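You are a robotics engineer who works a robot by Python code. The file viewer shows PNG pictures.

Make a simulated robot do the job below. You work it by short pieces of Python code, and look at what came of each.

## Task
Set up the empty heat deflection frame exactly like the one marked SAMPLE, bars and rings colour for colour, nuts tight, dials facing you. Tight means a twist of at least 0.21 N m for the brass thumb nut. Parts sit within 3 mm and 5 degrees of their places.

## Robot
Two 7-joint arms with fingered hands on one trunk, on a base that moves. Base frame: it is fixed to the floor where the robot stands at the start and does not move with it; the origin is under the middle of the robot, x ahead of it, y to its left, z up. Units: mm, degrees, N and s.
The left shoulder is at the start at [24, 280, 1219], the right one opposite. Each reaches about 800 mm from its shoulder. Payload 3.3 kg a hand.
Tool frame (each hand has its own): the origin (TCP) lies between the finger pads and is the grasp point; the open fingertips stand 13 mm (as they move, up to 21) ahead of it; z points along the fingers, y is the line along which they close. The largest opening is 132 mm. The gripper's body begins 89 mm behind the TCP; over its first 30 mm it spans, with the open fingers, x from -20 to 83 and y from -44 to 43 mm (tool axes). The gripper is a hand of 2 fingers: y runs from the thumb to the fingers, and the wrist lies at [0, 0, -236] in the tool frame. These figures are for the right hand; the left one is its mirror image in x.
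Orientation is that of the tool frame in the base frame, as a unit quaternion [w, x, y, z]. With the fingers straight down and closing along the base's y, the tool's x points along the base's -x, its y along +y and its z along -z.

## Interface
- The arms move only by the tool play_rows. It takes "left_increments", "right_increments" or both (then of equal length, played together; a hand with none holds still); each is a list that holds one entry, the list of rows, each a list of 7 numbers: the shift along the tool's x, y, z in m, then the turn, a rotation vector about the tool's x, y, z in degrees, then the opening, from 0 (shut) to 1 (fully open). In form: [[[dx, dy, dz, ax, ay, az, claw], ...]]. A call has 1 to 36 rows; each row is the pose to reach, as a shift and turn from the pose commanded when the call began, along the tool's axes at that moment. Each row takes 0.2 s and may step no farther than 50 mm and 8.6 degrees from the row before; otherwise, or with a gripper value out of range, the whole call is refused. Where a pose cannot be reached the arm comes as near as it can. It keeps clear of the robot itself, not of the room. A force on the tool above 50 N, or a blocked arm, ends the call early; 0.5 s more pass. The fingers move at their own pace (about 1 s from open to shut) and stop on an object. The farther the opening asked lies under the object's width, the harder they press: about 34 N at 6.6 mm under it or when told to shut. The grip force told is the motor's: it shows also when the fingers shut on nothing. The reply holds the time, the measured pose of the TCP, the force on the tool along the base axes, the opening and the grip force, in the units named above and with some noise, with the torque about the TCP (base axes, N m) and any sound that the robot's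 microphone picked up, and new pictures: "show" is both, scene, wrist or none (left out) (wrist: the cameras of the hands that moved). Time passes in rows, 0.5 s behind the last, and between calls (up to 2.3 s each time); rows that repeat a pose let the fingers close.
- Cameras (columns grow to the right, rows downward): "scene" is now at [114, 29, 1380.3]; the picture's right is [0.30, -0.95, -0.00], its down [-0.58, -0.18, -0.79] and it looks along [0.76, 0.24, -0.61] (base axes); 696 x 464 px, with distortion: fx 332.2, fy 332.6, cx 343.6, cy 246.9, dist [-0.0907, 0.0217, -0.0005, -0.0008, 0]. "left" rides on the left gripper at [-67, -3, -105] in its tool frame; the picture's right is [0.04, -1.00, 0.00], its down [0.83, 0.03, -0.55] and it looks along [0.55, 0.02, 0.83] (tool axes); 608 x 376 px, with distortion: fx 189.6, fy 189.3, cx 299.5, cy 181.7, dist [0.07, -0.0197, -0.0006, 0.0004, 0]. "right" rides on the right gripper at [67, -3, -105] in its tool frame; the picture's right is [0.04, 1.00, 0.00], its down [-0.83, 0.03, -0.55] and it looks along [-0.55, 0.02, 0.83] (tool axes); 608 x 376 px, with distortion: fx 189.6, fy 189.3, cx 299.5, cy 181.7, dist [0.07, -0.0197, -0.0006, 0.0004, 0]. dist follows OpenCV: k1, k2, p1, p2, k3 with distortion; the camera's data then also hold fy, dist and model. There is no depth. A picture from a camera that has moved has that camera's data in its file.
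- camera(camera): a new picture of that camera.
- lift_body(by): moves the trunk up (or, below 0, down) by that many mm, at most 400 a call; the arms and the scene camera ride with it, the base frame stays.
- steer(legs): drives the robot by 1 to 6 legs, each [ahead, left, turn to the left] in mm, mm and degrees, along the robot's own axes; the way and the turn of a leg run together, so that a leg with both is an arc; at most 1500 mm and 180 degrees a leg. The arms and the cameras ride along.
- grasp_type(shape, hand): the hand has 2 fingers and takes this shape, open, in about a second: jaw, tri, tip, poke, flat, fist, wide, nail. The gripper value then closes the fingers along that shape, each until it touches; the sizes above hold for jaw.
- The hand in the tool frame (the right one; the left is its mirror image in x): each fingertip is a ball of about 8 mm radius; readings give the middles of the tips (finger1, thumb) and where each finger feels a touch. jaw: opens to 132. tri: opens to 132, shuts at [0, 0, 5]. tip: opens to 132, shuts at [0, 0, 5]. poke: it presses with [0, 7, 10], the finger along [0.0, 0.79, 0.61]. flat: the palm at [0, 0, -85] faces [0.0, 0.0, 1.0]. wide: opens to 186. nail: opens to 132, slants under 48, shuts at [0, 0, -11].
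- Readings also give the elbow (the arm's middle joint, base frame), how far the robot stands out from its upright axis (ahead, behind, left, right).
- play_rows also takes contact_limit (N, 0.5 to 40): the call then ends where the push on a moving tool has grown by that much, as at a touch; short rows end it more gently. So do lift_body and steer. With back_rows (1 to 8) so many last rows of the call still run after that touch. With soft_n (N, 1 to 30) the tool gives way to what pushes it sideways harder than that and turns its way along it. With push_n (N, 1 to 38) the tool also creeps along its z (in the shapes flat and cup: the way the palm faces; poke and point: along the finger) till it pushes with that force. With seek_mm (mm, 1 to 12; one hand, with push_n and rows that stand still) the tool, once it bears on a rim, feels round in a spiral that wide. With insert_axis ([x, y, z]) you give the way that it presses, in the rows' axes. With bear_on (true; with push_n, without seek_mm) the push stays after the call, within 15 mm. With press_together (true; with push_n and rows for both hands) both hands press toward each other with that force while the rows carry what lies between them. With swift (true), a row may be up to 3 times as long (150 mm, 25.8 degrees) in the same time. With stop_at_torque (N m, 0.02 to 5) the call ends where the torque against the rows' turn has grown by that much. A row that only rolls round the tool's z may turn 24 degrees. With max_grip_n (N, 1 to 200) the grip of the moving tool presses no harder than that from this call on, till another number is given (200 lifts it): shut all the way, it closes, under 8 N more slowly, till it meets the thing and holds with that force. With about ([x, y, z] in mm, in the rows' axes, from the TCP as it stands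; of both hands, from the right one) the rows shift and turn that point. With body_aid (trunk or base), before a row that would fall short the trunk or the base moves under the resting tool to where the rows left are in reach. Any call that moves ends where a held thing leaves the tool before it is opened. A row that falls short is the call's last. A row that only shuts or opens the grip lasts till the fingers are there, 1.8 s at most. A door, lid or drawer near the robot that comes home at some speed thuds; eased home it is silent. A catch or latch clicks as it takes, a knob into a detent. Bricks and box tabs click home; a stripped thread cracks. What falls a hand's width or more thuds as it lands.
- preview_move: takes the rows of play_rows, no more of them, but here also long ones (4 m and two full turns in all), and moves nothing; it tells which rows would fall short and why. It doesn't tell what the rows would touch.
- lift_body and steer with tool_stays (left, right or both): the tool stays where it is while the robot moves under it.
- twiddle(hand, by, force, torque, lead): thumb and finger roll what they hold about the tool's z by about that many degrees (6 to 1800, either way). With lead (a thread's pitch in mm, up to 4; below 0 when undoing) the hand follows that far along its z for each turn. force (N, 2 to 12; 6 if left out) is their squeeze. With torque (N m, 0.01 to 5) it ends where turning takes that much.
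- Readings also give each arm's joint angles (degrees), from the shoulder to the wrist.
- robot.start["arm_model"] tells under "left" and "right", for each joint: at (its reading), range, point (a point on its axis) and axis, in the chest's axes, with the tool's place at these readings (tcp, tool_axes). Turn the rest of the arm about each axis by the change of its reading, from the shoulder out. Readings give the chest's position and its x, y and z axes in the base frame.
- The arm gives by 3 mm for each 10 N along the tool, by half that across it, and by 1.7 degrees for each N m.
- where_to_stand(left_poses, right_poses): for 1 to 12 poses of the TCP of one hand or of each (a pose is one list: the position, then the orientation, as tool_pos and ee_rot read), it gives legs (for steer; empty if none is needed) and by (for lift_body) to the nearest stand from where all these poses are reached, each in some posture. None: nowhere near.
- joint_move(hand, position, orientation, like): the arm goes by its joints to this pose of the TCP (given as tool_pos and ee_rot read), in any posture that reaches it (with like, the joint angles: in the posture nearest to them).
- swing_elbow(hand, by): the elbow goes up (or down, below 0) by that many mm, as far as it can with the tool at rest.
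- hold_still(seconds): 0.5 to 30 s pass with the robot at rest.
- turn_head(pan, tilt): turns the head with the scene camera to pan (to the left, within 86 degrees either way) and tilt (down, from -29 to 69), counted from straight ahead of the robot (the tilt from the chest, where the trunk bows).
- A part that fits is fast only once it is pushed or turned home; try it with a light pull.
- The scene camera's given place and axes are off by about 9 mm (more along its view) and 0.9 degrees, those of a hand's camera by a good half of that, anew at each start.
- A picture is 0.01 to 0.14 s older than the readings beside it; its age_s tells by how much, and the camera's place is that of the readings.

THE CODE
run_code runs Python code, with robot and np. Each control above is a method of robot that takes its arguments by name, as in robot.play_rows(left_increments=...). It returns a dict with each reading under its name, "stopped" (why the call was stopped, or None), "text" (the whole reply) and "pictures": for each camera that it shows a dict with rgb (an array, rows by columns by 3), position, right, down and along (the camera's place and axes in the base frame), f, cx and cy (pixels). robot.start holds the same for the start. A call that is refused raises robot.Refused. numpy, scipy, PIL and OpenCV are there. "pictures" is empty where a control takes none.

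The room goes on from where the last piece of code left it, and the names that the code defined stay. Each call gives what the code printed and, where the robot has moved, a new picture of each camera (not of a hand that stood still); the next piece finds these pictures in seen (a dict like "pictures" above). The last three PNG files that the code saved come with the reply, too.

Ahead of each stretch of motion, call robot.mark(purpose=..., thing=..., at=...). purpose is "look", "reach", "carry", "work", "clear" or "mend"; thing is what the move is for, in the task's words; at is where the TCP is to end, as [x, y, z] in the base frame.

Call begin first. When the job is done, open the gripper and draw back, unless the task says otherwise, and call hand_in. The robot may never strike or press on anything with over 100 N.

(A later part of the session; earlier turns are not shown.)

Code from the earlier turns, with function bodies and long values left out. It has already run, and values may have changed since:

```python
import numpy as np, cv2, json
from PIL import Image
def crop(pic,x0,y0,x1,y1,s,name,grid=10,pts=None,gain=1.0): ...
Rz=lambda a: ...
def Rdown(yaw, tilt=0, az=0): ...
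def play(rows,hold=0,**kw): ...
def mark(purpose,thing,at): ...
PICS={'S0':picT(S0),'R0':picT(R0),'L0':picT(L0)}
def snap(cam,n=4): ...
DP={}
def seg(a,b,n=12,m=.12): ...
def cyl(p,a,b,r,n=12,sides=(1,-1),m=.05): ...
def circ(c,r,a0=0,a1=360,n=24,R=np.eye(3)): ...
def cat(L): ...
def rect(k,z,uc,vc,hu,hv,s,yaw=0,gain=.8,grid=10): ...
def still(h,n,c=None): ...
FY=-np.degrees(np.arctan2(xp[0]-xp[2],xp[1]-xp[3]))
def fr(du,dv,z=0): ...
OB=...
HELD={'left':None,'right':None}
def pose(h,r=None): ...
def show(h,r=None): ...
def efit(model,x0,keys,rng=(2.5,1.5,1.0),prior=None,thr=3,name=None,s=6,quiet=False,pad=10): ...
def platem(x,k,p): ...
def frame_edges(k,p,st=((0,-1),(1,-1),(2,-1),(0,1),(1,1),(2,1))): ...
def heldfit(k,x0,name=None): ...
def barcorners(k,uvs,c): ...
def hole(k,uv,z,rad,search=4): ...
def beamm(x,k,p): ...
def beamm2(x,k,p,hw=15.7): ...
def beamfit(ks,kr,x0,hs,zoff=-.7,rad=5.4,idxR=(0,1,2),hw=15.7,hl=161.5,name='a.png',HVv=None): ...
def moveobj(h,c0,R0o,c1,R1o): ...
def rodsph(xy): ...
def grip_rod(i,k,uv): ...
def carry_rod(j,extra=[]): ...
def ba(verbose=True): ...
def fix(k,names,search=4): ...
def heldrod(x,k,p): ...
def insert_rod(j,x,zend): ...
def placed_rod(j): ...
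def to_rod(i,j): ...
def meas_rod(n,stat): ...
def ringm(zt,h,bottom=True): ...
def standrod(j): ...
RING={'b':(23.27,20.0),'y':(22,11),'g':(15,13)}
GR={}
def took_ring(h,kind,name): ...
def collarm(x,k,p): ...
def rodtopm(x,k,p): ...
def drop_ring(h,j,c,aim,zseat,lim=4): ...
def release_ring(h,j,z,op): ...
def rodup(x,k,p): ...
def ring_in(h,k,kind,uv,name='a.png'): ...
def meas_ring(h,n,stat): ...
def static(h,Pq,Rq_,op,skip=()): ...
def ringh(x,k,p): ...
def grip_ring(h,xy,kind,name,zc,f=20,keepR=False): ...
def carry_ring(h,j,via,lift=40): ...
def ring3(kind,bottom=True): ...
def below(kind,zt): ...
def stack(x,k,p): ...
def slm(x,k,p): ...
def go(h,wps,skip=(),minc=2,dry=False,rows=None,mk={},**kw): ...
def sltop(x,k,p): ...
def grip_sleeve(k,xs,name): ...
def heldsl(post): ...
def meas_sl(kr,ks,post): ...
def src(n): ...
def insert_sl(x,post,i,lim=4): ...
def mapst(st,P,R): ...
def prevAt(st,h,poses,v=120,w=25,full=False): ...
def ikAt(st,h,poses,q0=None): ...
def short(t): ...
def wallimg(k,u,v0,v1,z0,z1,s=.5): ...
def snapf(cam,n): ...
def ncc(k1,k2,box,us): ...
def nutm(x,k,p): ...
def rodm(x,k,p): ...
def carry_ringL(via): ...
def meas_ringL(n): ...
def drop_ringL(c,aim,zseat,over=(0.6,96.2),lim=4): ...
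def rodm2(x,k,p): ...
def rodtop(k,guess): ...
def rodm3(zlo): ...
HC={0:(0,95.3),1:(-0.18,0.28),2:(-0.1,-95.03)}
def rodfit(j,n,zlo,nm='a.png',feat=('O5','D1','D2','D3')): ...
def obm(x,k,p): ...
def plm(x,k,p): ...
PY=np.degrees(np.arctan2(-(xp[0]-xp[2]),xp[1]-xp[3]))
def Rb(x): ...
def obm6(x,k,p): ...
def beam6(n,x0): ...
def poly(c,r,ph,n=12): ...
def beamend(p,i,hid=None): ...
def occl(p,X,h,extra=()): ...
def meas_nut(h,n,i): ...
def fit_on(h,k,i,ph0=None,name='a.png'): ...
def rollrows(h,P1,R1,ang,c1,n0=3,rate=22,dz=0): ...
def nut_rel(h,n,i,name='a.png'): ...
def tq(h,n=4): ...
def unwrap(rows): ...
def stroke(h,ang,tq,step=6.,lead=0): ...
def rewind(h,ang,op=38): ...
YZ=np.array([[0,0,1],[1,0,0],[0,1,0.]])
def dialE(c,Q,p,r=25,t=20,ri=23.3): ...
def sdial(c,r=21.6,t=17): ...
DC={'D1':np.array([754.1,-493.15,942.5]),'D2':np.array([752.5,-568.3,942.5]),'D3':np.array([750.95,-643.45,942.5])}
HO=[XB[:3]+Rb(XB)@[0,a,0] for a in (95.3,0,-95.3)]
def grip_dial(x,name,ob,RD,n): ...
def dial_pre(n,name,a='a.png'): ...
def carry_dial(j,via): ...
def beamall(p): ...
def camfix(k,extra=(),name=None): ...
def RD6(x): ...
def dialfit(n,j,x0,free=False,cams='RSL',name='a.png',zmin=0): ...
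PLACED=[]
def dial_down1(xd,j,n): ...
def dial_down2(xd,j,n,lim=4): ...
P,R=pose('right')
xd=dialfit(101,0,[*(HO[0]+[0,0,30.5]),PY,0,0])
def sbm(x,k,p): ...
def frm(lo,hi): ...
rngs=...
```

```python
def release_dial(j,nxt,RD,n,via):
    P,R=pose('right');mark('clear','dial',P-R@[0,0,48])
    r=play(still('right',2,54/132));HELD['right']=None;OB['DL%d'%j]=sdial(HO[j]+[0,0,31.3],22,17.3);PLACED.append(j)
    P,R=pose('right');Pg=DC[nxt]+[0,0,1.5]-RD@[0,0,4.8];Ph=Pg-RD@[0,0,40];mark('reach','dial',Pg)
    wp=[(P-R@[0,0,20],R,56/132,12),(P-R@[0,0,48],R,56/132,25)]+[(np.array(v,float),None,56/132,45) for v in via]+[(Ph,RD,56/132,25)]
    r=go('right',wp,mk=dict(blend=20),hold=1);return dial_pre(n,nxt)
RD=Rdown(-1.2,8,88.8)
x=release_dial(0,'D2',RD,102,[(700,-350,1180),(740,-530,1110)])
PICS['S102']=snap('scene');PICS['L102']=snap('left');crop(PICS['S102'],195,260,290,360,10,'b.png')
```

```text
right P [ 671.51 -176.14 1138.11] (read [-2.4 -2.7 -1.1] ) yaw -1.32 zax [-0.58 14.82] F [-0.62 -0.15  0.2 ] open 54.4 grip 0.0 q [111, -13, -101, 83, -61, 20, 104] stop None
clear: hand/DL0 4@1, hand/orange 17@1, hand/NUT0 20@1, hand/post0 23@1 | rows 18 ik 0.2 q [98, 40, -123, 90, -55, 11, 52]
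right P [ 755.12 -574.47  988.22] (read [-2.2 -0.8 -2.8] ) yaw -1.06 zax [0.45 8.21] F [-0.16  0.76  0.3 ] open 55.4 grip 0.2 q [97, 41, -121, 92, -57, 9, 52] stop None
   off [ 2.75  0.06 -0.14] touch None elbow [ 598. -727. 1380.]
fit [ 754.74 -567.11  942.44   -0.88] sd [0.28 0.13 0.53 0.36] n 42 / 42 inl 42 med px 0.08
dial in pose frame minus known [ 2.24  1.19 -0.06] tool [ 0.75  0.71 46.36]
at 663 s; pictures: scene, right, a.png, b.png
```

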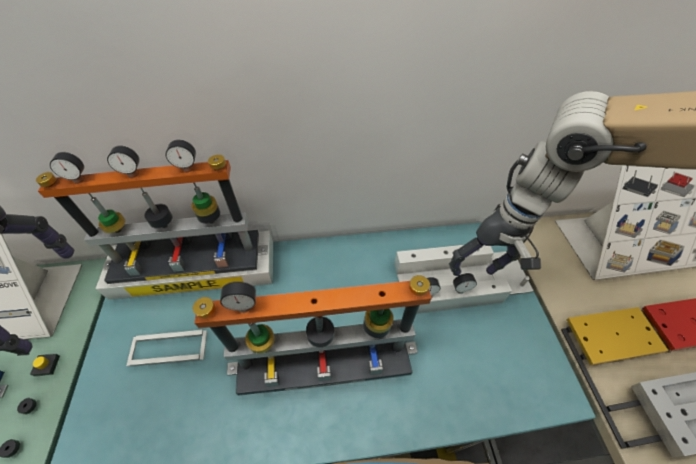

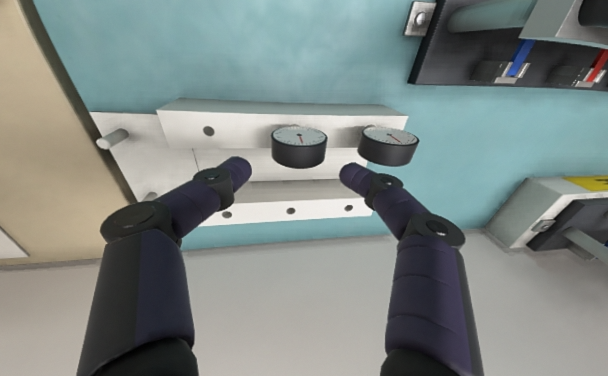

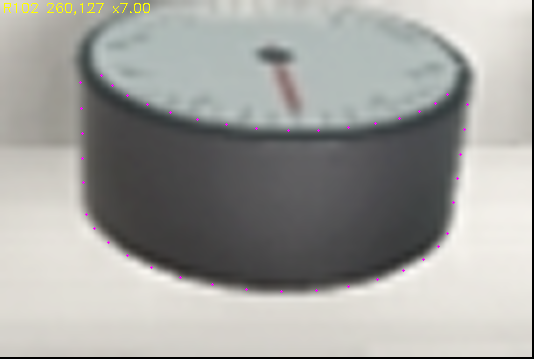

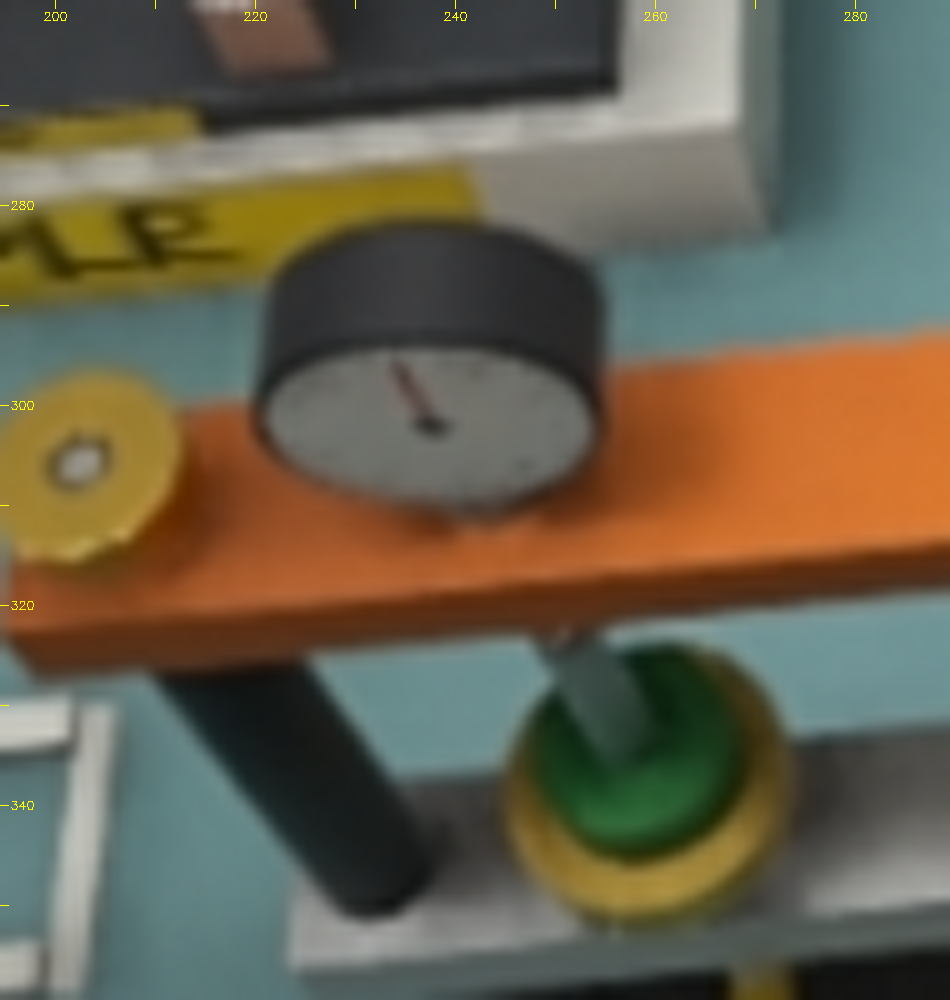

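```python
x=grip_dial(x,'D2','dial1',RD,103)
r=carry_dial(1,[(715,-480,1205)])
for c in ('right','scene','left'):PICS[c[0].upper()+'104']=snap(c)
P,R=pose('right');xd=dialfit(104,1,[*(P+R@GR['d'][0]),PY,0,0],name='b.png')
```

```text
clear: hand/dial0 9@5, hand/rackF 17@5, hand/table 69@5, hand/rackB 70@5 | rows 5 ik 0.2 q [90, 37, -122, 85, -52, 8, 51]
right P [ 752.53 -568.86  947.67] (read [-0.6 -0.  -0.6] ) yaw -1.11 zax [-0.09  8.12] F [ 1.28  0.65 -0.7 ] open 54.3 grip 0.0 q [92, 38, -124, 87, -51, 8, 52] stop None
   off [-2.2  -1.08  0.47] touch None elbow [ 608. -712. 1357.]
right P [ 752.25 -568.86  947.62] (read [-0.5 -0.1 -0.6] ) yaw -1.11 zax [-0.05  8.12] F [-0.53 -0.35 -0.7 ] open 39.3 grip 13.9 q [92, 38, -124, 87, -51, 8, 52] stop None
[[-0.6, 21.5, 4.8], [-0.2, -21.2, 4.1]] [[0.2, 26.8, 4.3], [0.0, -27.9, 4.0]] [0.02, -0.01, 0.0]
fit [ 752.3  -569.15  943.46   -0.89] sd [0.27 0.1  0.34 0.32] n 38 / 40 inl 37 med px 0.06
dial in pose frame minus known [-0.2  -0.85  0.96] tool [-0.07 -0.88  4.08]
clear: held/orange 11@23, hand/dial0 15@1, hand/rackF 20@1, held/NUT1 21@16 | rows 23 ik 0.2 q [120, -1, -98, 94, -70, 28, 102]
right P [ 669.12 -269.2  1190.63] (read [-1.3 -0.5 -2.3] ) yaw -1.51 zax [0.33 7.94] F [ 0.03 -0.28 -0.9 ] open 38.8 grip 13.7 q [121, -1, -100, 97, -67, 28, 105] stop None
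   off [ 0.27  1.61 -2.83] touch [[-0.1, 22.3, 4.8], [-0.1, -21.7, 3.7]] elbow [ 612. -518. 1513.]
[0.28, 0.15, -0.58]
fit [ 0.61  0.92 -0.83] sd [0.07 0.15 0.18] n 129 / 133 inl 116 med px 0.26
fit [0.54 0.34 0.21] sd [0.19 0.19 0.36] n 141 / 142 inl 136 med px 0.2
fit [ 0.17  0.94 -0.05] sd [0.14 0.92 0.76] n 75 / 77 inl 68 med px 0.14
fit [ 670.09 -268.68 1185.4    -1.38   -0.89    0.08] sd [0.16 0.08 0.26 0.32 0.13 0.22] n 167 / 172 inl 144 med px 0.24
35 minus hole [ 1.13  1.87 49.11]
56 minus hole [ 1.09  1.55 28.11]
74.5 minus hole [1.05 1.26 9.61]
yaw minus frame -0.18453549354153953
at 671 s; pictures: scene, right, a.png, b.png
```

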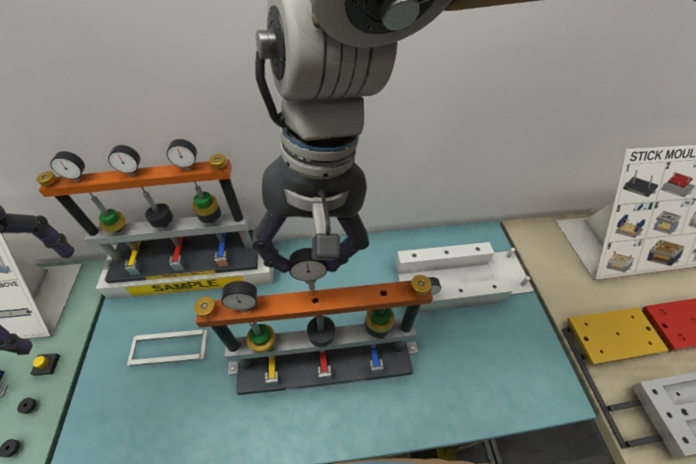

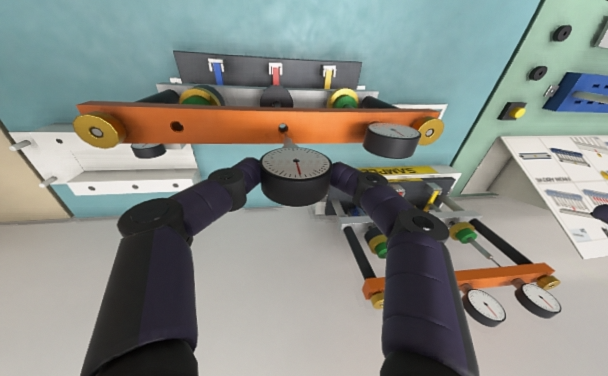

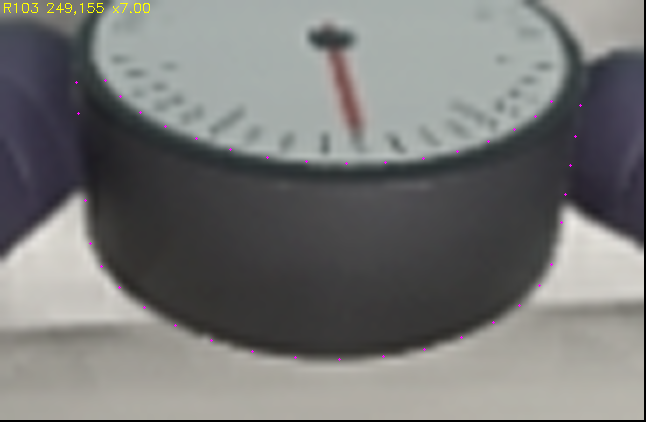

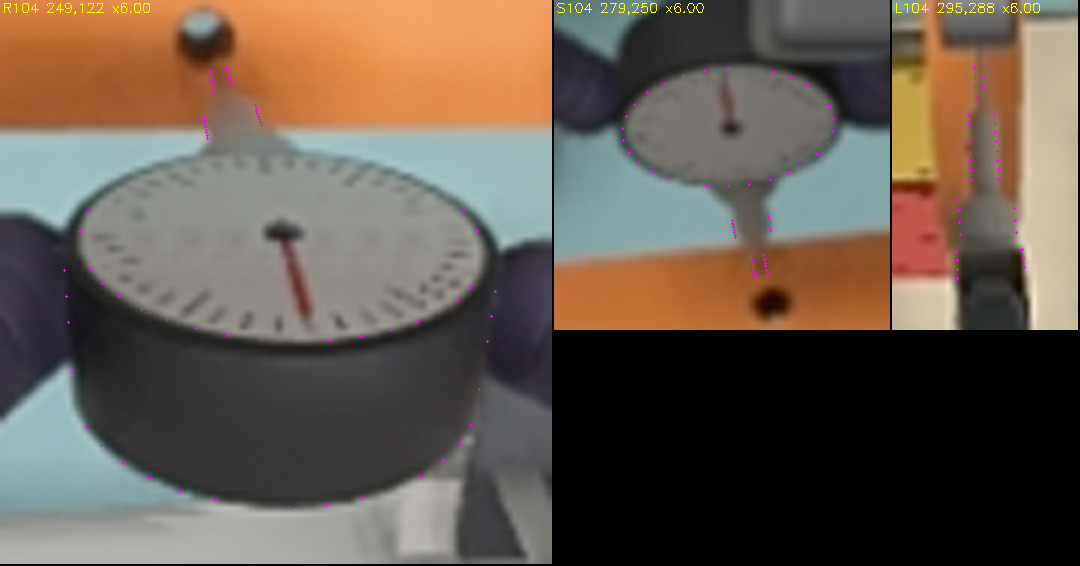

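```python
xd=dial_down1(xd,1,105)
```

```text
clear: held/R1 26@7, hand/DL0 46@7, hand/orange 50@7, held/DL0 57@7 | rows 7 ik 0.1 q [118, 0, -101, 98, -65, 24, 105]
right P [ 668.19 -270.61 1167.8 ] (read [-1.2 -1.1 -1.9] ) yaw -1.09 zax [0.26 8.52] F [ 0.49 -0.51 -0.5 ] open 38.8 grip 13.8 q [118, 0, -100, 99, -66, 24, 106] stop None
   off [0.27 1.09 0.28] touch [[0.3, 22.1, 4.8], [0.0, -21.6, 3.5]] elbow [ 623. -524. 1497.]
fit [-0.02 -0.4  -0.88] sd [0.07 0.16 0.17] n 121 / 125 inl 109 med px 0.2
fit [0.52 0.26 0.17] sd [0.2  0.2  0.37] n 130 / 131 inl 126 med px 0.18
fit [ 0.11  0.8  -0.09] sd [0.15 0.94 0.77] n 66 / 67 inl 59 med px 0.16
fit [ 668.64 -271.34 1162.53   -0.92   -0.21   -0.24] sd [0.15 0.08 0.24 0.3  0.16 0.23] n 129 / 130 inl 118 med px 0.15
35 minus hole [-0.12 -0.37 26.23]
56 minus hole [-0.03 -0.45  5.23]
74.5 minus hole [  0.05  -0.52 -13.27]
yaw minus frame 0.27478153657481286
at 673 s; pictures: scene, right, a.png
```

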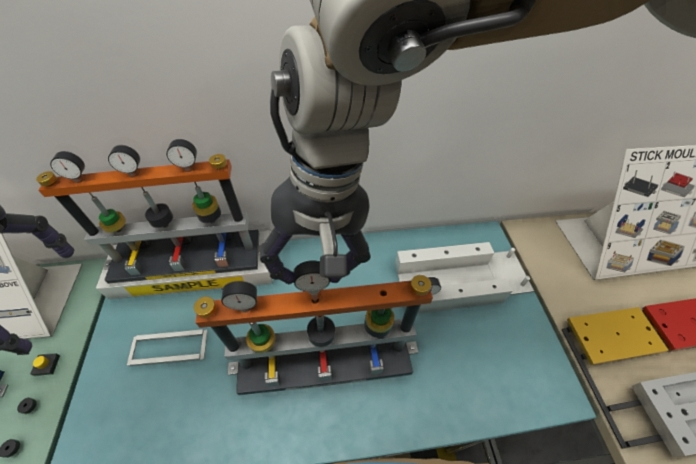

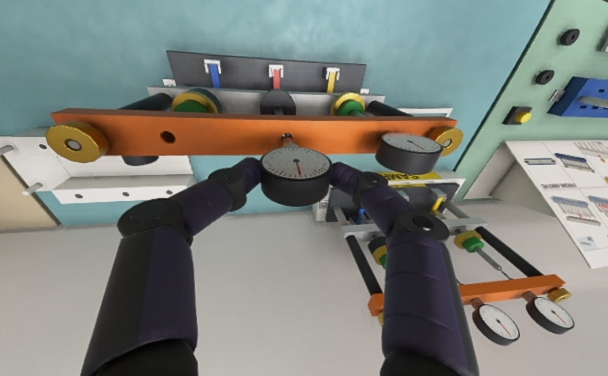

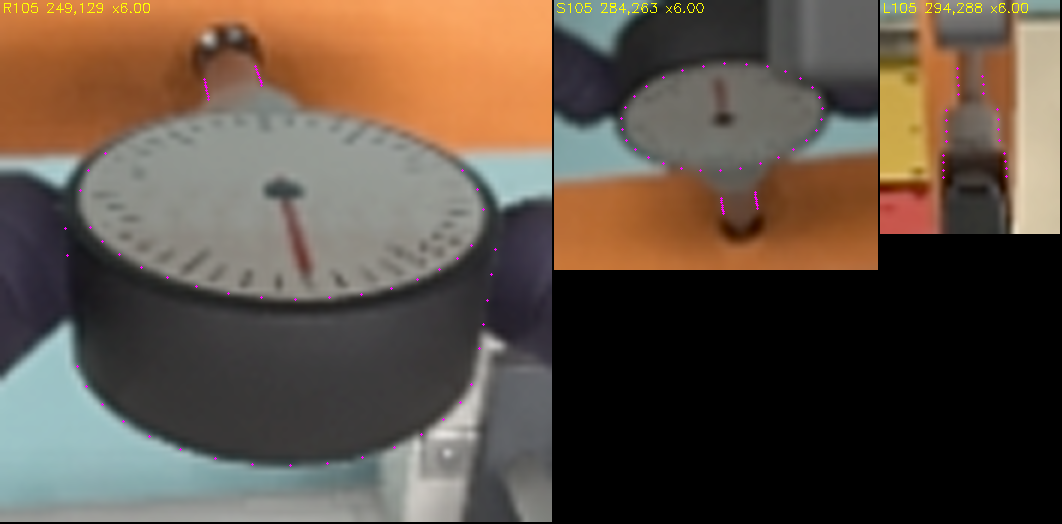

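```python
def dial_down2(xd,j,n,lim=3):
    P,R=pose('right');Q=RD6(xd);e=xd[:3]-Q[:,2]*56-HO[j];h0=xd[2]-HO[j][2];d=np.r_[-e[:2],0]
    r=go('right',[(P+d+[0,0,57-h0],R,0,2.2),(P+d+[0,0,51-h0],R,0,2.4),(P+d+[0,0,35-h0],R,0,4),(P+d+[0,0,27.5-h0],R,0,1.6)],mk=dict(w=1,blend=1),skip=[('held','orange'),('held','R%d'%j)],contact_limit=lim)
    for c in ('right','scene','left'):PICS[c[0].upper()+str(n)]=snap(c)
    h=h0+pose('right')[0][2]-P[2];print('centre over beam',h);return dialfit(n,j,[*(HO[j]+[0,0,h]),PY,0,0],cams='RS')
xd=dial_down2(xd,1,106)
```

```text
clear: hand/orange 16@15, hand/DL0 30@15, held/K1_988 45@15, held/DL0 50@13 | rows 15 ik 0.1 q [114, -2, -104, 98, -63, 20, 105]
right P [ 667.49 -270.16 1137.7 ] (read [ 0.5 -1.1 -0.7] ) yaw -1.07 zax [0.33 8.54] F [-0.57 -0.57  1.5 ] open 38.8 grip 13.6 q [114, -1, -102, 100, -64, 19, 106] stop stopped in row 14 (right hand): the force on the tool changed by as much as was asked; the commanded pose now lies on the row's line, as far along as the tool got
   off [-0.73  0.    3.62] touch [[-0.7, 22.5, 5.7], [-0.1, -22.0, 3.5]] elbow [ 630. -520. 1479.]
centre over beam 31.12189862036439
fit [ 0.62 -0.51 -0.79] sd [0.07 0.15 0.16] n 104 / 113 inl 98 med px 0.21
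fit [0.53 0.31 0.03] sd [0.19 0.18 0.36] n 120 / 121 inl 118 med px 0.16
fit [ 668.41 -271.05 1132.82   -1.11   -0.      0.43] sd [0.24 0.09 0.29 0.31 2.   0.31] n 67 / 74 inl 64 med px 0.07
35 minus hole [-0.76  0.06 -3.48]
56 minus hole [ -0.92   0.06 -24.48]
74.5 minus hole [ -1.05   0.06 -42.98]
yaw minus frame 0.0882772660504294
at 676 s; pictures: scene, right, a.png
```

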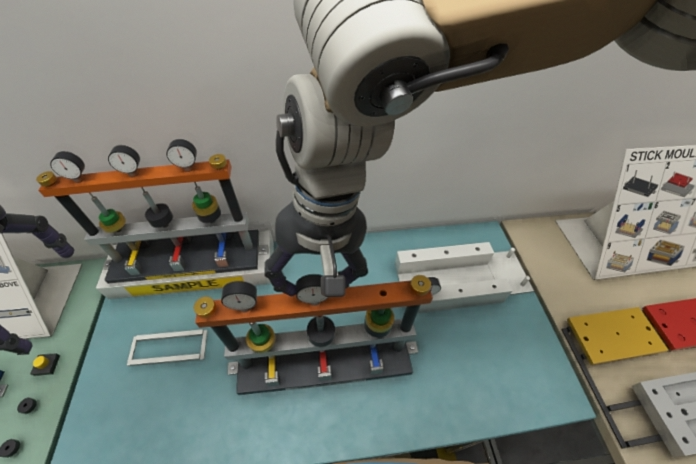

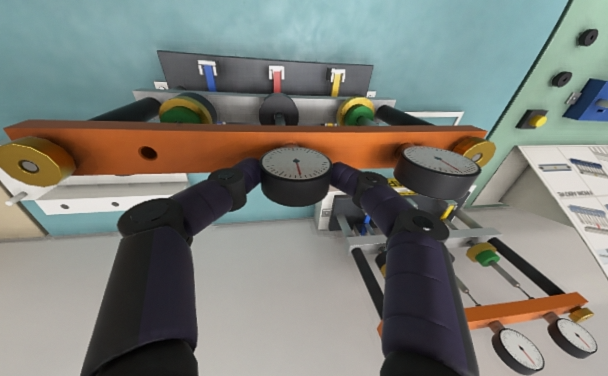

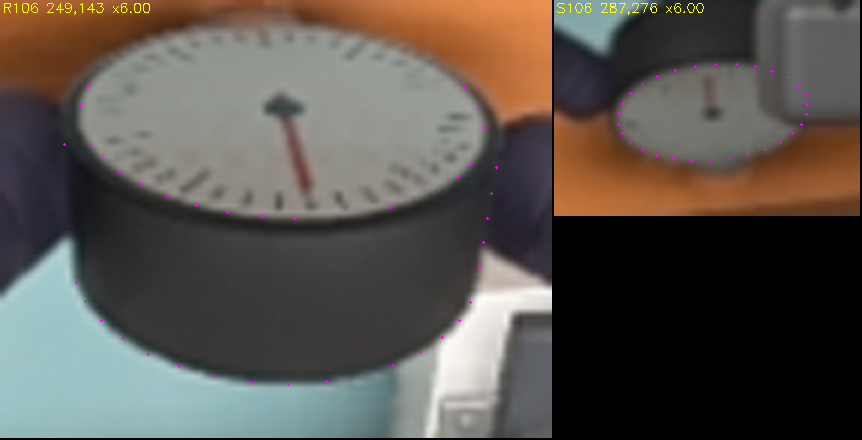

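```python
RD=Rdown(-1.2,0,88.8)
x=release_dial(1,'D1',RD,107,[(715,-420,1175),(752,-495,1110)])
```

```text
right P [ 667.58 -270.81 1137.41] (read [ 0.5 -1.1 -0.7] ) yaw -1.07 zax [0.33 8.57] F [-0.41  0.45 -0.2 ] open 54.0 grip 0.1 q [114, -1, -102, 100, -64, 19, 106] stop None
clear: hand/DL1 4@1, hand/orange 20@1, hand/dial0 25@16, hand/DL0 28@1 | rows 16 ik 0.2 q [99, 21, -124, 89, -59, 8, 70]
right P [ 753.15 -492.51  986.8 ] (read [-1.2 -2.  -0.1] ) yaw -1.3 zax [-0.19 -0.03] F [-0.44  0.73 -0.4 ] open 55.7 grip 0.2 q [99, 22, -124, 91, -59, 8, 71] stop None
   off [-0.95  0.64 -2.  ] touch None elbow [ 642. -637. 1392.]
fit [ 755.28 -491.82  941.45   -0.86] sd [0.28 0.1  0.52 0.37] n 42 / 42 inl 42 med px 0.07
dial in pose frame minus known [ 1.18  1.33 -1.05] tool [-2.26  0.76 45.35]
at 681 s; pictures: scene, right, a.png
```

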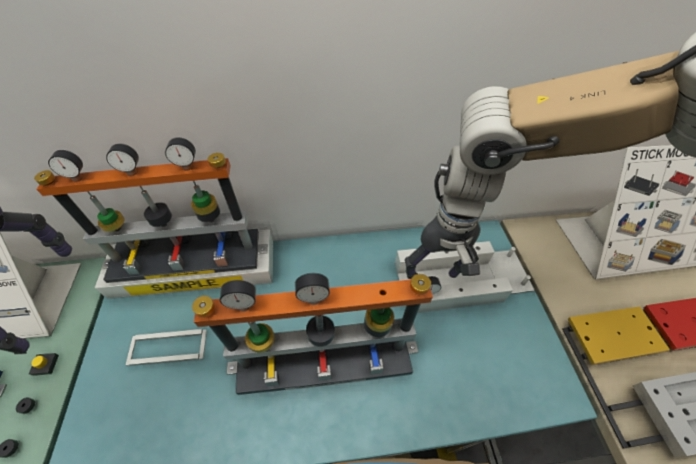

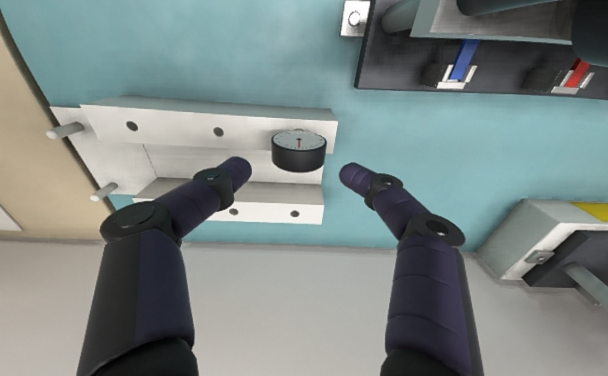

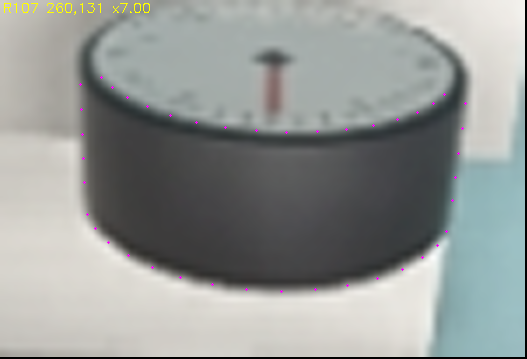

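```python
x=grip_dial(x,'D1','dial0',RD,108)
r=carry_dial(2,[(730,-465,1205)])
for c in ('right','scene','left'):PICS[c[0].upper()+'109']=snap(c)
P,R=pose('right');xd=dialfit(109,2,[*(P+R@GR['d'][0]),PY,0,0],name='b.png')
```

```text
clear: hand/rackF 22@5, hand/orange 34@2, hand/NUT1 39@1, hand/SL1 42@3 | rows 5 ik 0.2 q [93, 18, -126, 84, -56, 6, 68]
right P [ 755.92 -492.01  948.26] (read [-1.8 -1.3 -3.3] ) yaw -1.3 zax [-0.06  0.08] F [0.09 0.44 0.  ] open 54.0 grip 0.1 q [93, 20, -125, 86, -56, 6, 68] stop None
   off [ 0.64 -0.19  1.75] touch None elbow [ 643. -629. 1358.]
right P [ 755.92 -492.16  947.95] (read [-1.7 -1.2 -3.2] ) yaw -1.3 zax [-0.07  0.07] F [-0.47 -0.27 -0.2 ] open 40.2 grip 13.9 q [93, 20, -125, 86, -56, 5, 68] stop None
[[0.0, 20.9, 4.2], [0.4, -23.6, 4.3]] [[-0.1, 25.9, 4.7], [0.2, -28.1, 3.9]] [-0.01, -0.05, -0.04]
fit [ 754.32 -493.67  943.74   -1.24] sd [0.29 0.1  0.37 0.35] n 36 / 40 inl 35 med px 0.08
dial in pose frame minus known [ 0.22 -0.52  1.24] tool [ 1.55 -1.54  4.21]
clear: held/NUT1 11@15, held/orange 11@19, held/post1 17@15, hand/rackF 24@1 | rows 19 ik 0.2 q [124, 8, -101, 105, -75, 30, 99]
right P [ 668.5  -364.82 1191.83] (read [-2.6 -1.1 -0. ] ) yaw -1.36 zax [-0.18  0.28] F [-1.07 -0.56 -0.5 ] open 39.9 grip 14.3 q [128, 9, -106, 108, -68, 32, 102] stop None
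   off [-0.01  0.06 -1.68] touch [[0.1, 21.5, 3.5], [-0.1, -21.7, 3.7]] elbow [ 599. -571. 1536.]
[0.1, 0.35, -0.79]
fit [-0.7   0.06  1.02] sd [0.08 0.21 0.27] n 106 / 106 inl 94 med px 0.18
fit [0.49 0.3  0.12] sd [0.19 0.2  0.37] n 124 / 124 inl 122 med px 0.19
fit [0.19 1.11 0.22] sd [0.2  0.76 0.6 ] n 56 / 56 inl 50 med px 0.23
fit [ 666.6  -365.83 1188.55   -1.03    1.86   -0.53] sd [0.14 0.08 0.24 0.3  0.12 0.21] n 160 / 165 inl 144 med px 0.17
35 minus hole [ 0.03  1.68 52.27]
56 minus hole [ 0.23  2.36 31.28]
74.5 minus hole [ 0.41  2.95 12.79]
yaw minus frame 0.16546902719898382
at 690 s; pictures: scene, right, a.png, b.png
```

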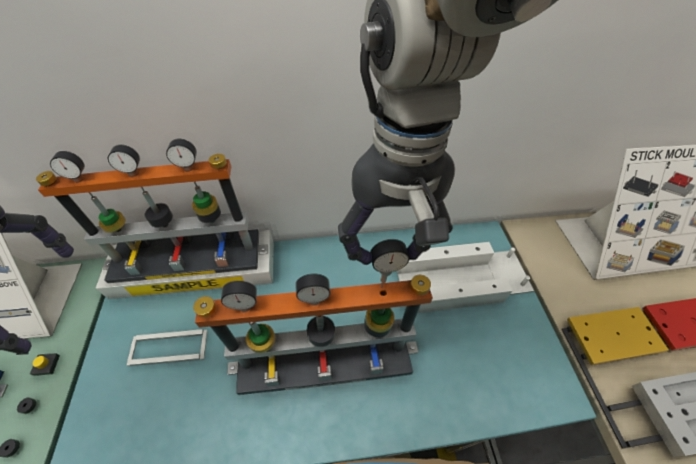

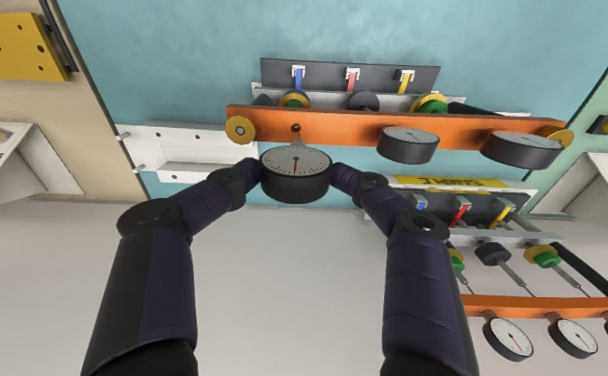

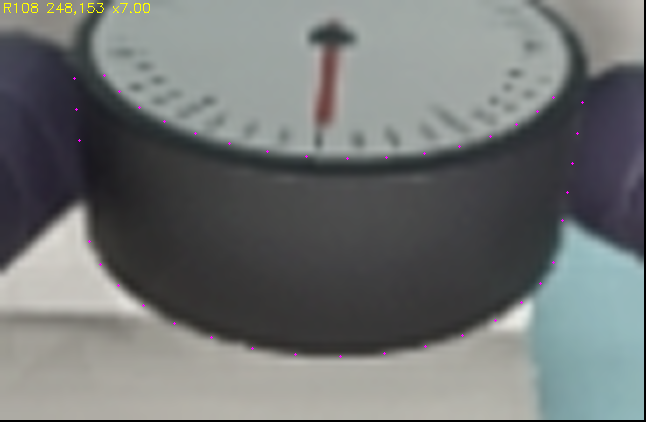

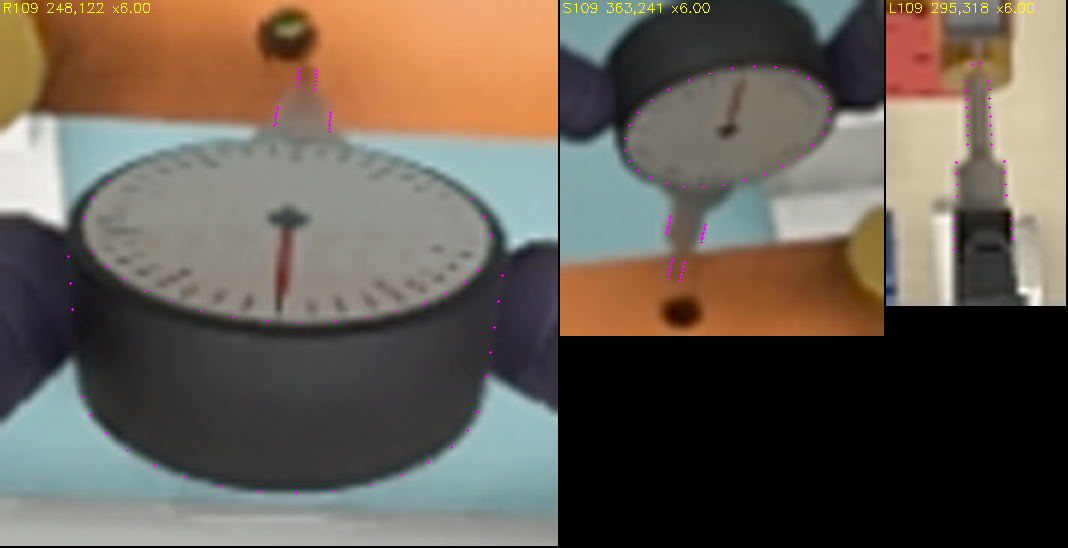

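```python
xd=dial_down1(xd,2,110)
```

```text
clear: held/R2 24@7, held/NUT1 32@6, held/SL1 37@7, hand/NUT1 39@7 | rows 7 ik 0.2 q [124, 6, -109, 106, -67, 30, 101]
right P [ 668.21 -364.04 1166.74] (read [-0.5 -2.8 -0.7] ) yaw -1.26 zax [-0.56 -1.69] F [ 0.38 -0.17 -0.4 ] open 39.9 grip 14.1 q [124, 6, -108, 108, -68, 29, 103] stop None
   off [-0.64  1.23  1.22] touch [[-0.2, 22.4, 4.3], [-0.4, -22.6, 3.4]] elbow [ 609. -555. 1523.]
fit [-0.32 -0.7   0.49] sd [0.18 0.52 0.63] n 97 / 102 inl 88 med px 0.18
fit [0.43 0.18 0.13] sd [0.19 0.2  0.35] n 116 / 116 inl 114 med px 0.18
fit [0.13 1.23 0.47] sd [0.2  0.78 0.61] n 52 / 53 inl 46 med px 0.21
fit [ 666.7  -366.01 1162.77   -1.04   -0.21    0.13] sd [0.18 0.09 0.25 0.31 0.15 0.28] n 115 / 121 inl 102 med px 0.15
35 minus hole [-0.29  0.25 26.47]
56 minus hole [-0.34  0.17  5.47]
74.5 minus hole [ -0.38   0.11 -13.03]
yaw minus frame 0.1493601417577506
at 691 s; pictures: scene, right, a.png
```

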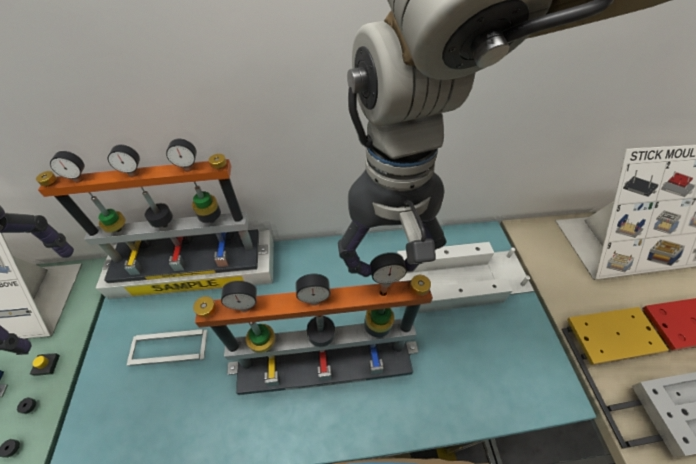

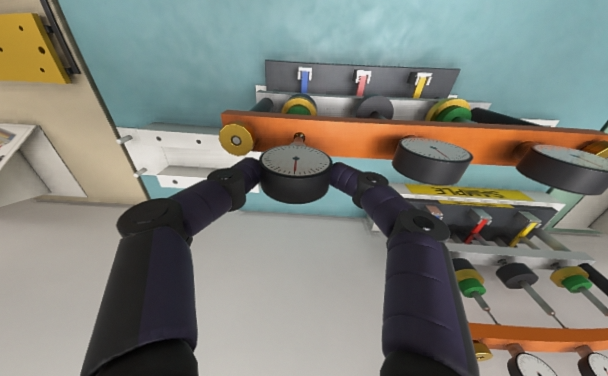

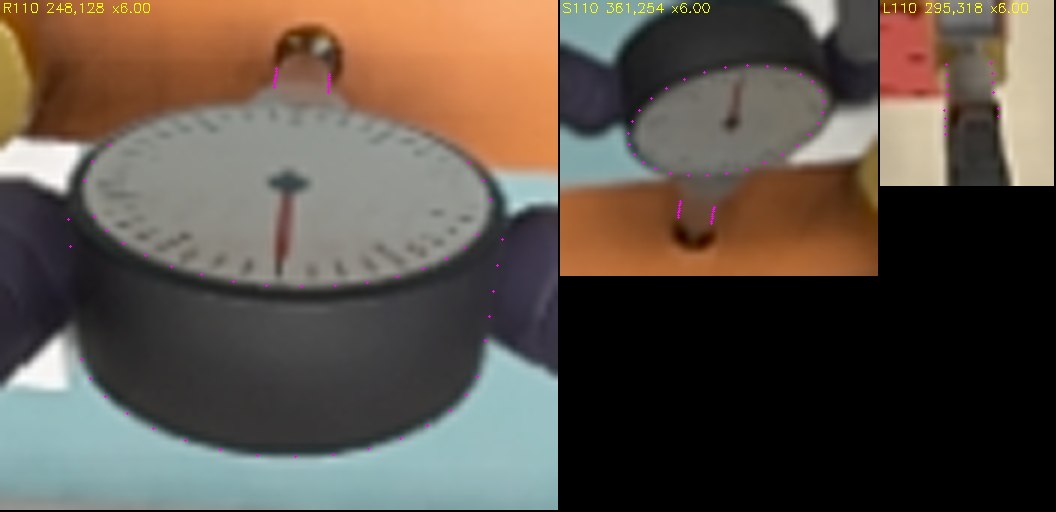

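```python
xd=dial_down2(xd,2,111)
```

```text
clear: hand/NUT1 9@15, hand/post1 17@15, held/K2_1020 18@15, hand/orange 18@15 | rows 15 ik 0.1 q [120, 5, -111, 106, -66, 24, 102]
right P [ 667.66 -364.51 1136.92] (read [-0.1 -3.2 -0.7] ) yaw -1.15 zax [-0.67 -1.68] F [1.18 0.85 1.  ] open 39.8 grip 14.4 q [121, 6, -111, 109, -65, 25, 104] stop stopped in row 13 (right hand): the force on the tool changed by as much as was asked; the commanded pose now lies on the row's line, as far along as the tool got
   off [-0.89 -0.29  4.15] touch [[-0.1, 22.5, 4.0], [-0.1, -21.7, 4.4]] elbow [ 620. -555. 1510.]
centre over beam 31.650189773049078
fit [ 0.58 -0.55  1.5 ] sd [0.2  0.45 0.62] n 80 / 84 inl 73 med px 0.28
fit [0.41 0.14 0.33] sd [0.19 0.21 0.35] n 98 / 101 inl 97 med px 0.1
fit [ 666.84 -366.14 1134.56   -0.96    0.      0.43] sd [0.3  0.09 0.33 0.32 2.   0.4 ] n 74 / 76 inl 67 med px 0.18
35 minus hole [-0.34  0.24 -1.73]
56 minus hole [ -0.49   0.25 -22.73]
74.5 minus hole [ -0.63   0.25 -41.23]
yaw minus frame 0.23131540534609163
at 695 s; pictures: scene, right, a.png
```

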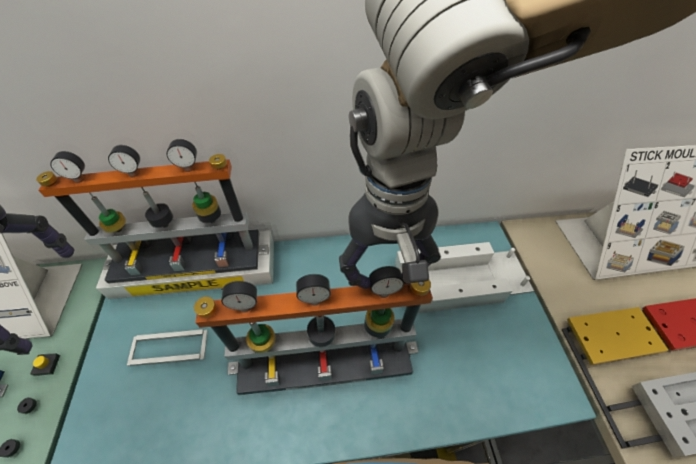

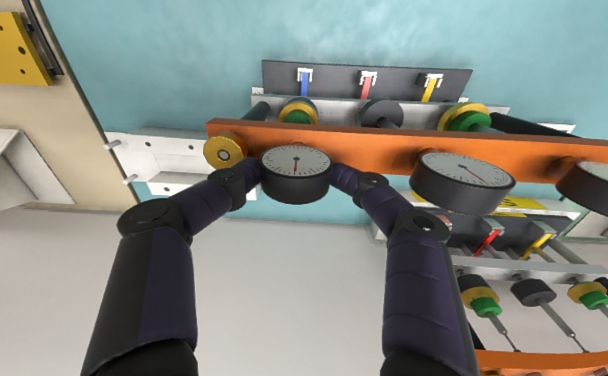

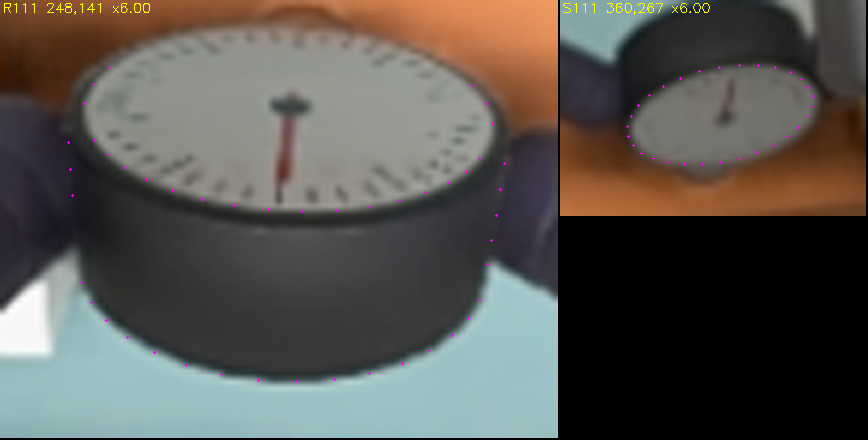

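```python
P,R=pose('right');Pp=np.array([640,-590,1215.]);mark('clear','dial',Pp)
r=play(still('right',2,54/132));HELD['right']=None;OB['DL2']=sdial(HO[2]+[0,0,31.5],22,17.3);PLACED.append(2)
P,R=pose('right')
r=go('right',[(P+[0,0,20],R,56/132,12),(P+[0,0,52],R,58/132,25),(np.array([650,-470,1210.]),Rdown(10),90/132,40),(Pp,Rdown(25),1.0,35)],mk=dict(blend=20),hold=1)
for c in ('right','scene','left'):PICS[c[0].upper()+'112']=snap(c,6)
crop(PICS['S112'],20,125,450,405,3.5,'a.png',grid=0,gain=1.15)
body=[[*(HO[i]+[0,0,z]),r_] for i in PLACED for z,r_ in ((32,24),(6,9))]
for k in ('S112','R112','L112'):camfix(k,body)
XD=[]
for j in range(3):
    m0={}
    def m(x,k,p):
        c=np.array(x[:3]);Q=Rz(x[3])
        if k[0]=='S':B=dialE(c,Q,p,21.8,17.3,20.3)[:3]+[circ(c-Q[:,0]*8.95,20.3,0,360,30,Q@YZ)]
        else:B=dialE(c,Q,p,21.8,17.3,20.3)
        X,T=cat(B)
        if k not in m0:m0[k]=~occl(p,X,'right',[[*(HO[i]+[0,0,32]),24] for i in range(3) if i!=j])
        return [(X[m0[k]],T[m0[k]])]
    x=efit(m,[*(HO[j]+[0,0,31.5]),PY],['S112','L112']+(['R112'] if j>0 else []),rng=(2.5,1.5,1),prior=[1,1,3,4],name='b.png',s=6);print('dial',j,'minus hole',x[:3]-HO[j],'yaw',x[3]-PY)
```

```text
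right P [ 667.63 -364.85 1136.64] (read [-0.2 -3.3 -0.7] ) yaw -1.16 zax [-0.66 -1.74] F [-0.44  0.09  0.3 ] open 54.0 grip 0.0 q [121, 5, -111, 108, -65, 25, 104] stop None
clear: hand/DL2 3@1, hand/NUT1 11@1, hand/post1 15@1, hand/DL1 21@1 | rows 11 ik 0.2 q [143, 48, -121, 127, -79, 33, 48]
right P [ 637.25 -592.13 1214.89] (read [ 0.1 -0.6 -0.6] ) yaw 24.71 zax [ 0.19 -0.04] F [ 0.36 -0.03  1.  ] open 131.7 grip 0.1 q [147, 47, -126, 129, -75, 34, 50] stop None
   off [-2.75 -2.13 -0.11] touch None elbow [ 493. -750. 1538.]
fit [0.45 0.12 0.16] sd [0.2  0.23 0.37] n 110 / 110 inl 107 med px 0.17
fit [ 1.9  -0.04  0.34] sd [0.42 1.5  1.44] n 49 / 54 inl 46 med px 0.08
fit [-0.02  0.91 -0.71] sd [0.23 0.97 0.81] n 45 / 45 inl 39 med px 0.19
fit [ 670.64 -176.25 1133.59   -2.01] sd [0.15 0.15 0.21 0.48] n 98 / 98 inl 88 med px 0.23
dial 0 minus hole [-0.25 -0.43 32.29] yaw -0.8124057336127364
fit [ 668.43 -271.13 1133.23   -0.76] sd [0.12 0.16 0.22 0.39] n 120 / 129 inl 105 med px 0.25
dial 1 minus hole [-0.47 -0.02 31.93] yaw 0.43711479282386134
fit [ 667.02 -367.09 1133.23   -1.33] sd [0.27 0.18 0.48 0.64] n 80 / 81 inl 77 med px 0.25
Traceback (most recent call last):
  File "code221", line 19, in <module>
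    x=efit(m,[*(HO[j]+[0,0,31.5]),PY],['S112','L112']+(['R112'] if j>0 else []),rng=(2.5,1.5,1),prior=[1,1,3,4],name='b.png',s=6);print('dial',j,'minus hole',x[:3]-HO[j],'yaw',x[3]-PY)
  File "code51", line 24, in efit
    if name:overlay(lambda k,p:cat(model(x,k,p))[0],keys,name,s,pad)
            ~~~~~~~^^^^^^^^^^^^^^^^^^^^^^^^^^^^^^^^^^^^^^^^^^^^^^^^^
  File "code14", line 36, in overlay
    p=C(k);uv=proj(p,fn(k,p));H,W=p['rgb'].shape[:2];x0,y0=np.clip(uv.min(0).astype(int)-pad,0,[W-5,H-5]);x1,y1=np.clip(uv.max(0).astype(int)+pad,[x0+5,y0+5],[W,H])
                                                                   ~~~~~~^^^
ValueError: zero-size array to reduction operation minimum which has no identity
at 699 s; pictures: scene, right, a.png, b.png
```

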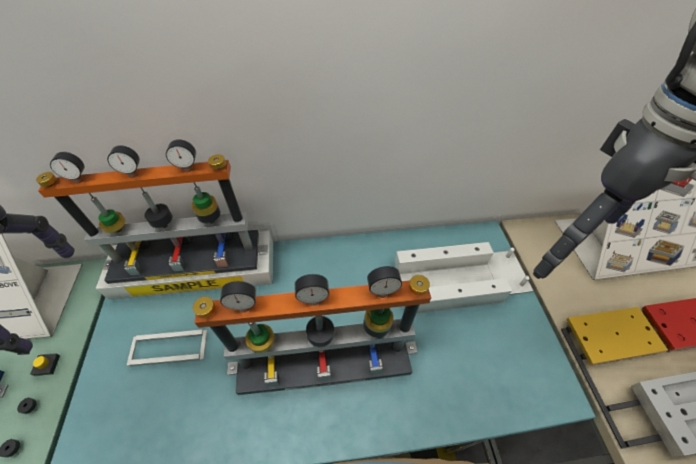

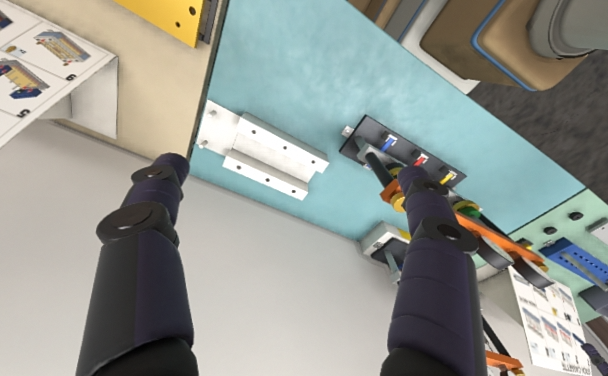

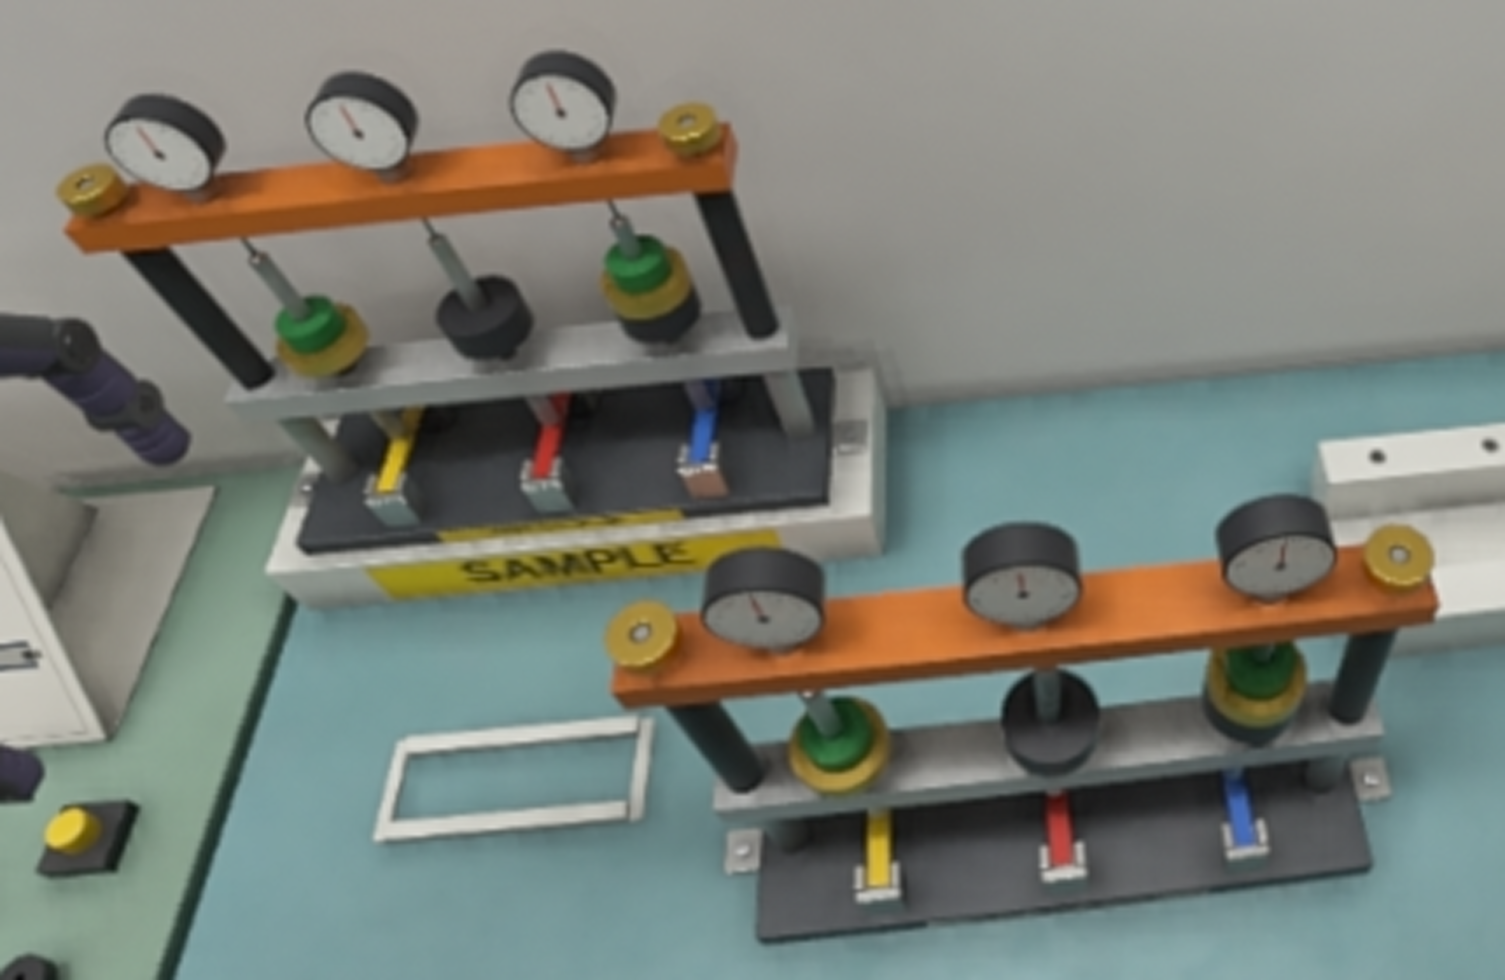

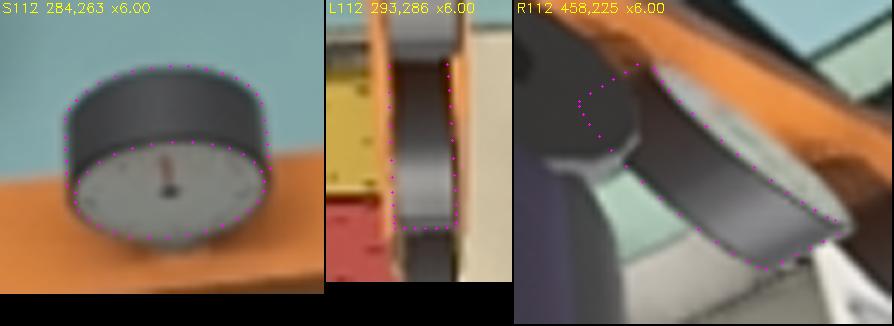

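```python
for j,kind,zt in ((0,'y',999.5),(0,'g',1013.5),(1,'b',1008.5),(2,'b',1008.5),(2,'y',1019.5),(2,'g',1033.5)):
    rr,hh=RING[kind];s=fr(*HC[j],0)
    def m(x,k,p):
        c=np.r_[x[:2],zt];az=np.degrees(np.arctan2(*(p['position']-c)[1::-1]))
        return [circ(c-[0,0,hh],rr,az-75,az+75,16)]+cyl(p,c-[0,0,hh],c,rr,3)
    x=efit(m,s[:2],['S112','R110','R109'],rng=(2.5,1.5,1),quiet=True);print(j,kind,'offset from axis',(x-s[:2]).round(1))
ims=[rect(k,903.5,*fr(-25,0,0)[:2],45,125,5,yaw=FY) for k in ('S112','R110')]
Image.fromarray(np.vstack(ims)).save('a.png')
Image.fromarray(rect('L84',903.5,*fr(0,0,0)[:2],60,125,5,yaw=FY)).save('b.png')
show('left');show('right')
```

```text
0 y offset from axis [0. 1.]
0 g offset from axis [0.2 0.2]
1 b offset from axis [-0.4 -2.5]
2 b offset from axis [ 2.4 -1.6]
2 y offset from axis [ 1. -2.]
2 g offset from axis [-2.3  0.1]
left P [ 670.47   40.03 1188.86] (read [-0.9  0.7 -0.9] ) yaw 88.67 zax [ 0.37 -0.27] F [-0.35  0.53  0.4 ] open 109.3 grip 0.1 q [138, 44, -124, 122, -74, 28, -20] stop None
right P [ 637.25 -592.13 1214.89] (read [ 0.1 -0.6 -0.6] ) yaw 24.71 zax [ 0.19 -0.04] F [ 0.36 -0.03  1.  ] open 131.7 grip 0.1 q [147, 47, -126, 129, -75, 34, 50] stop None
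at 699 s; pictures: a.png, b.png
```

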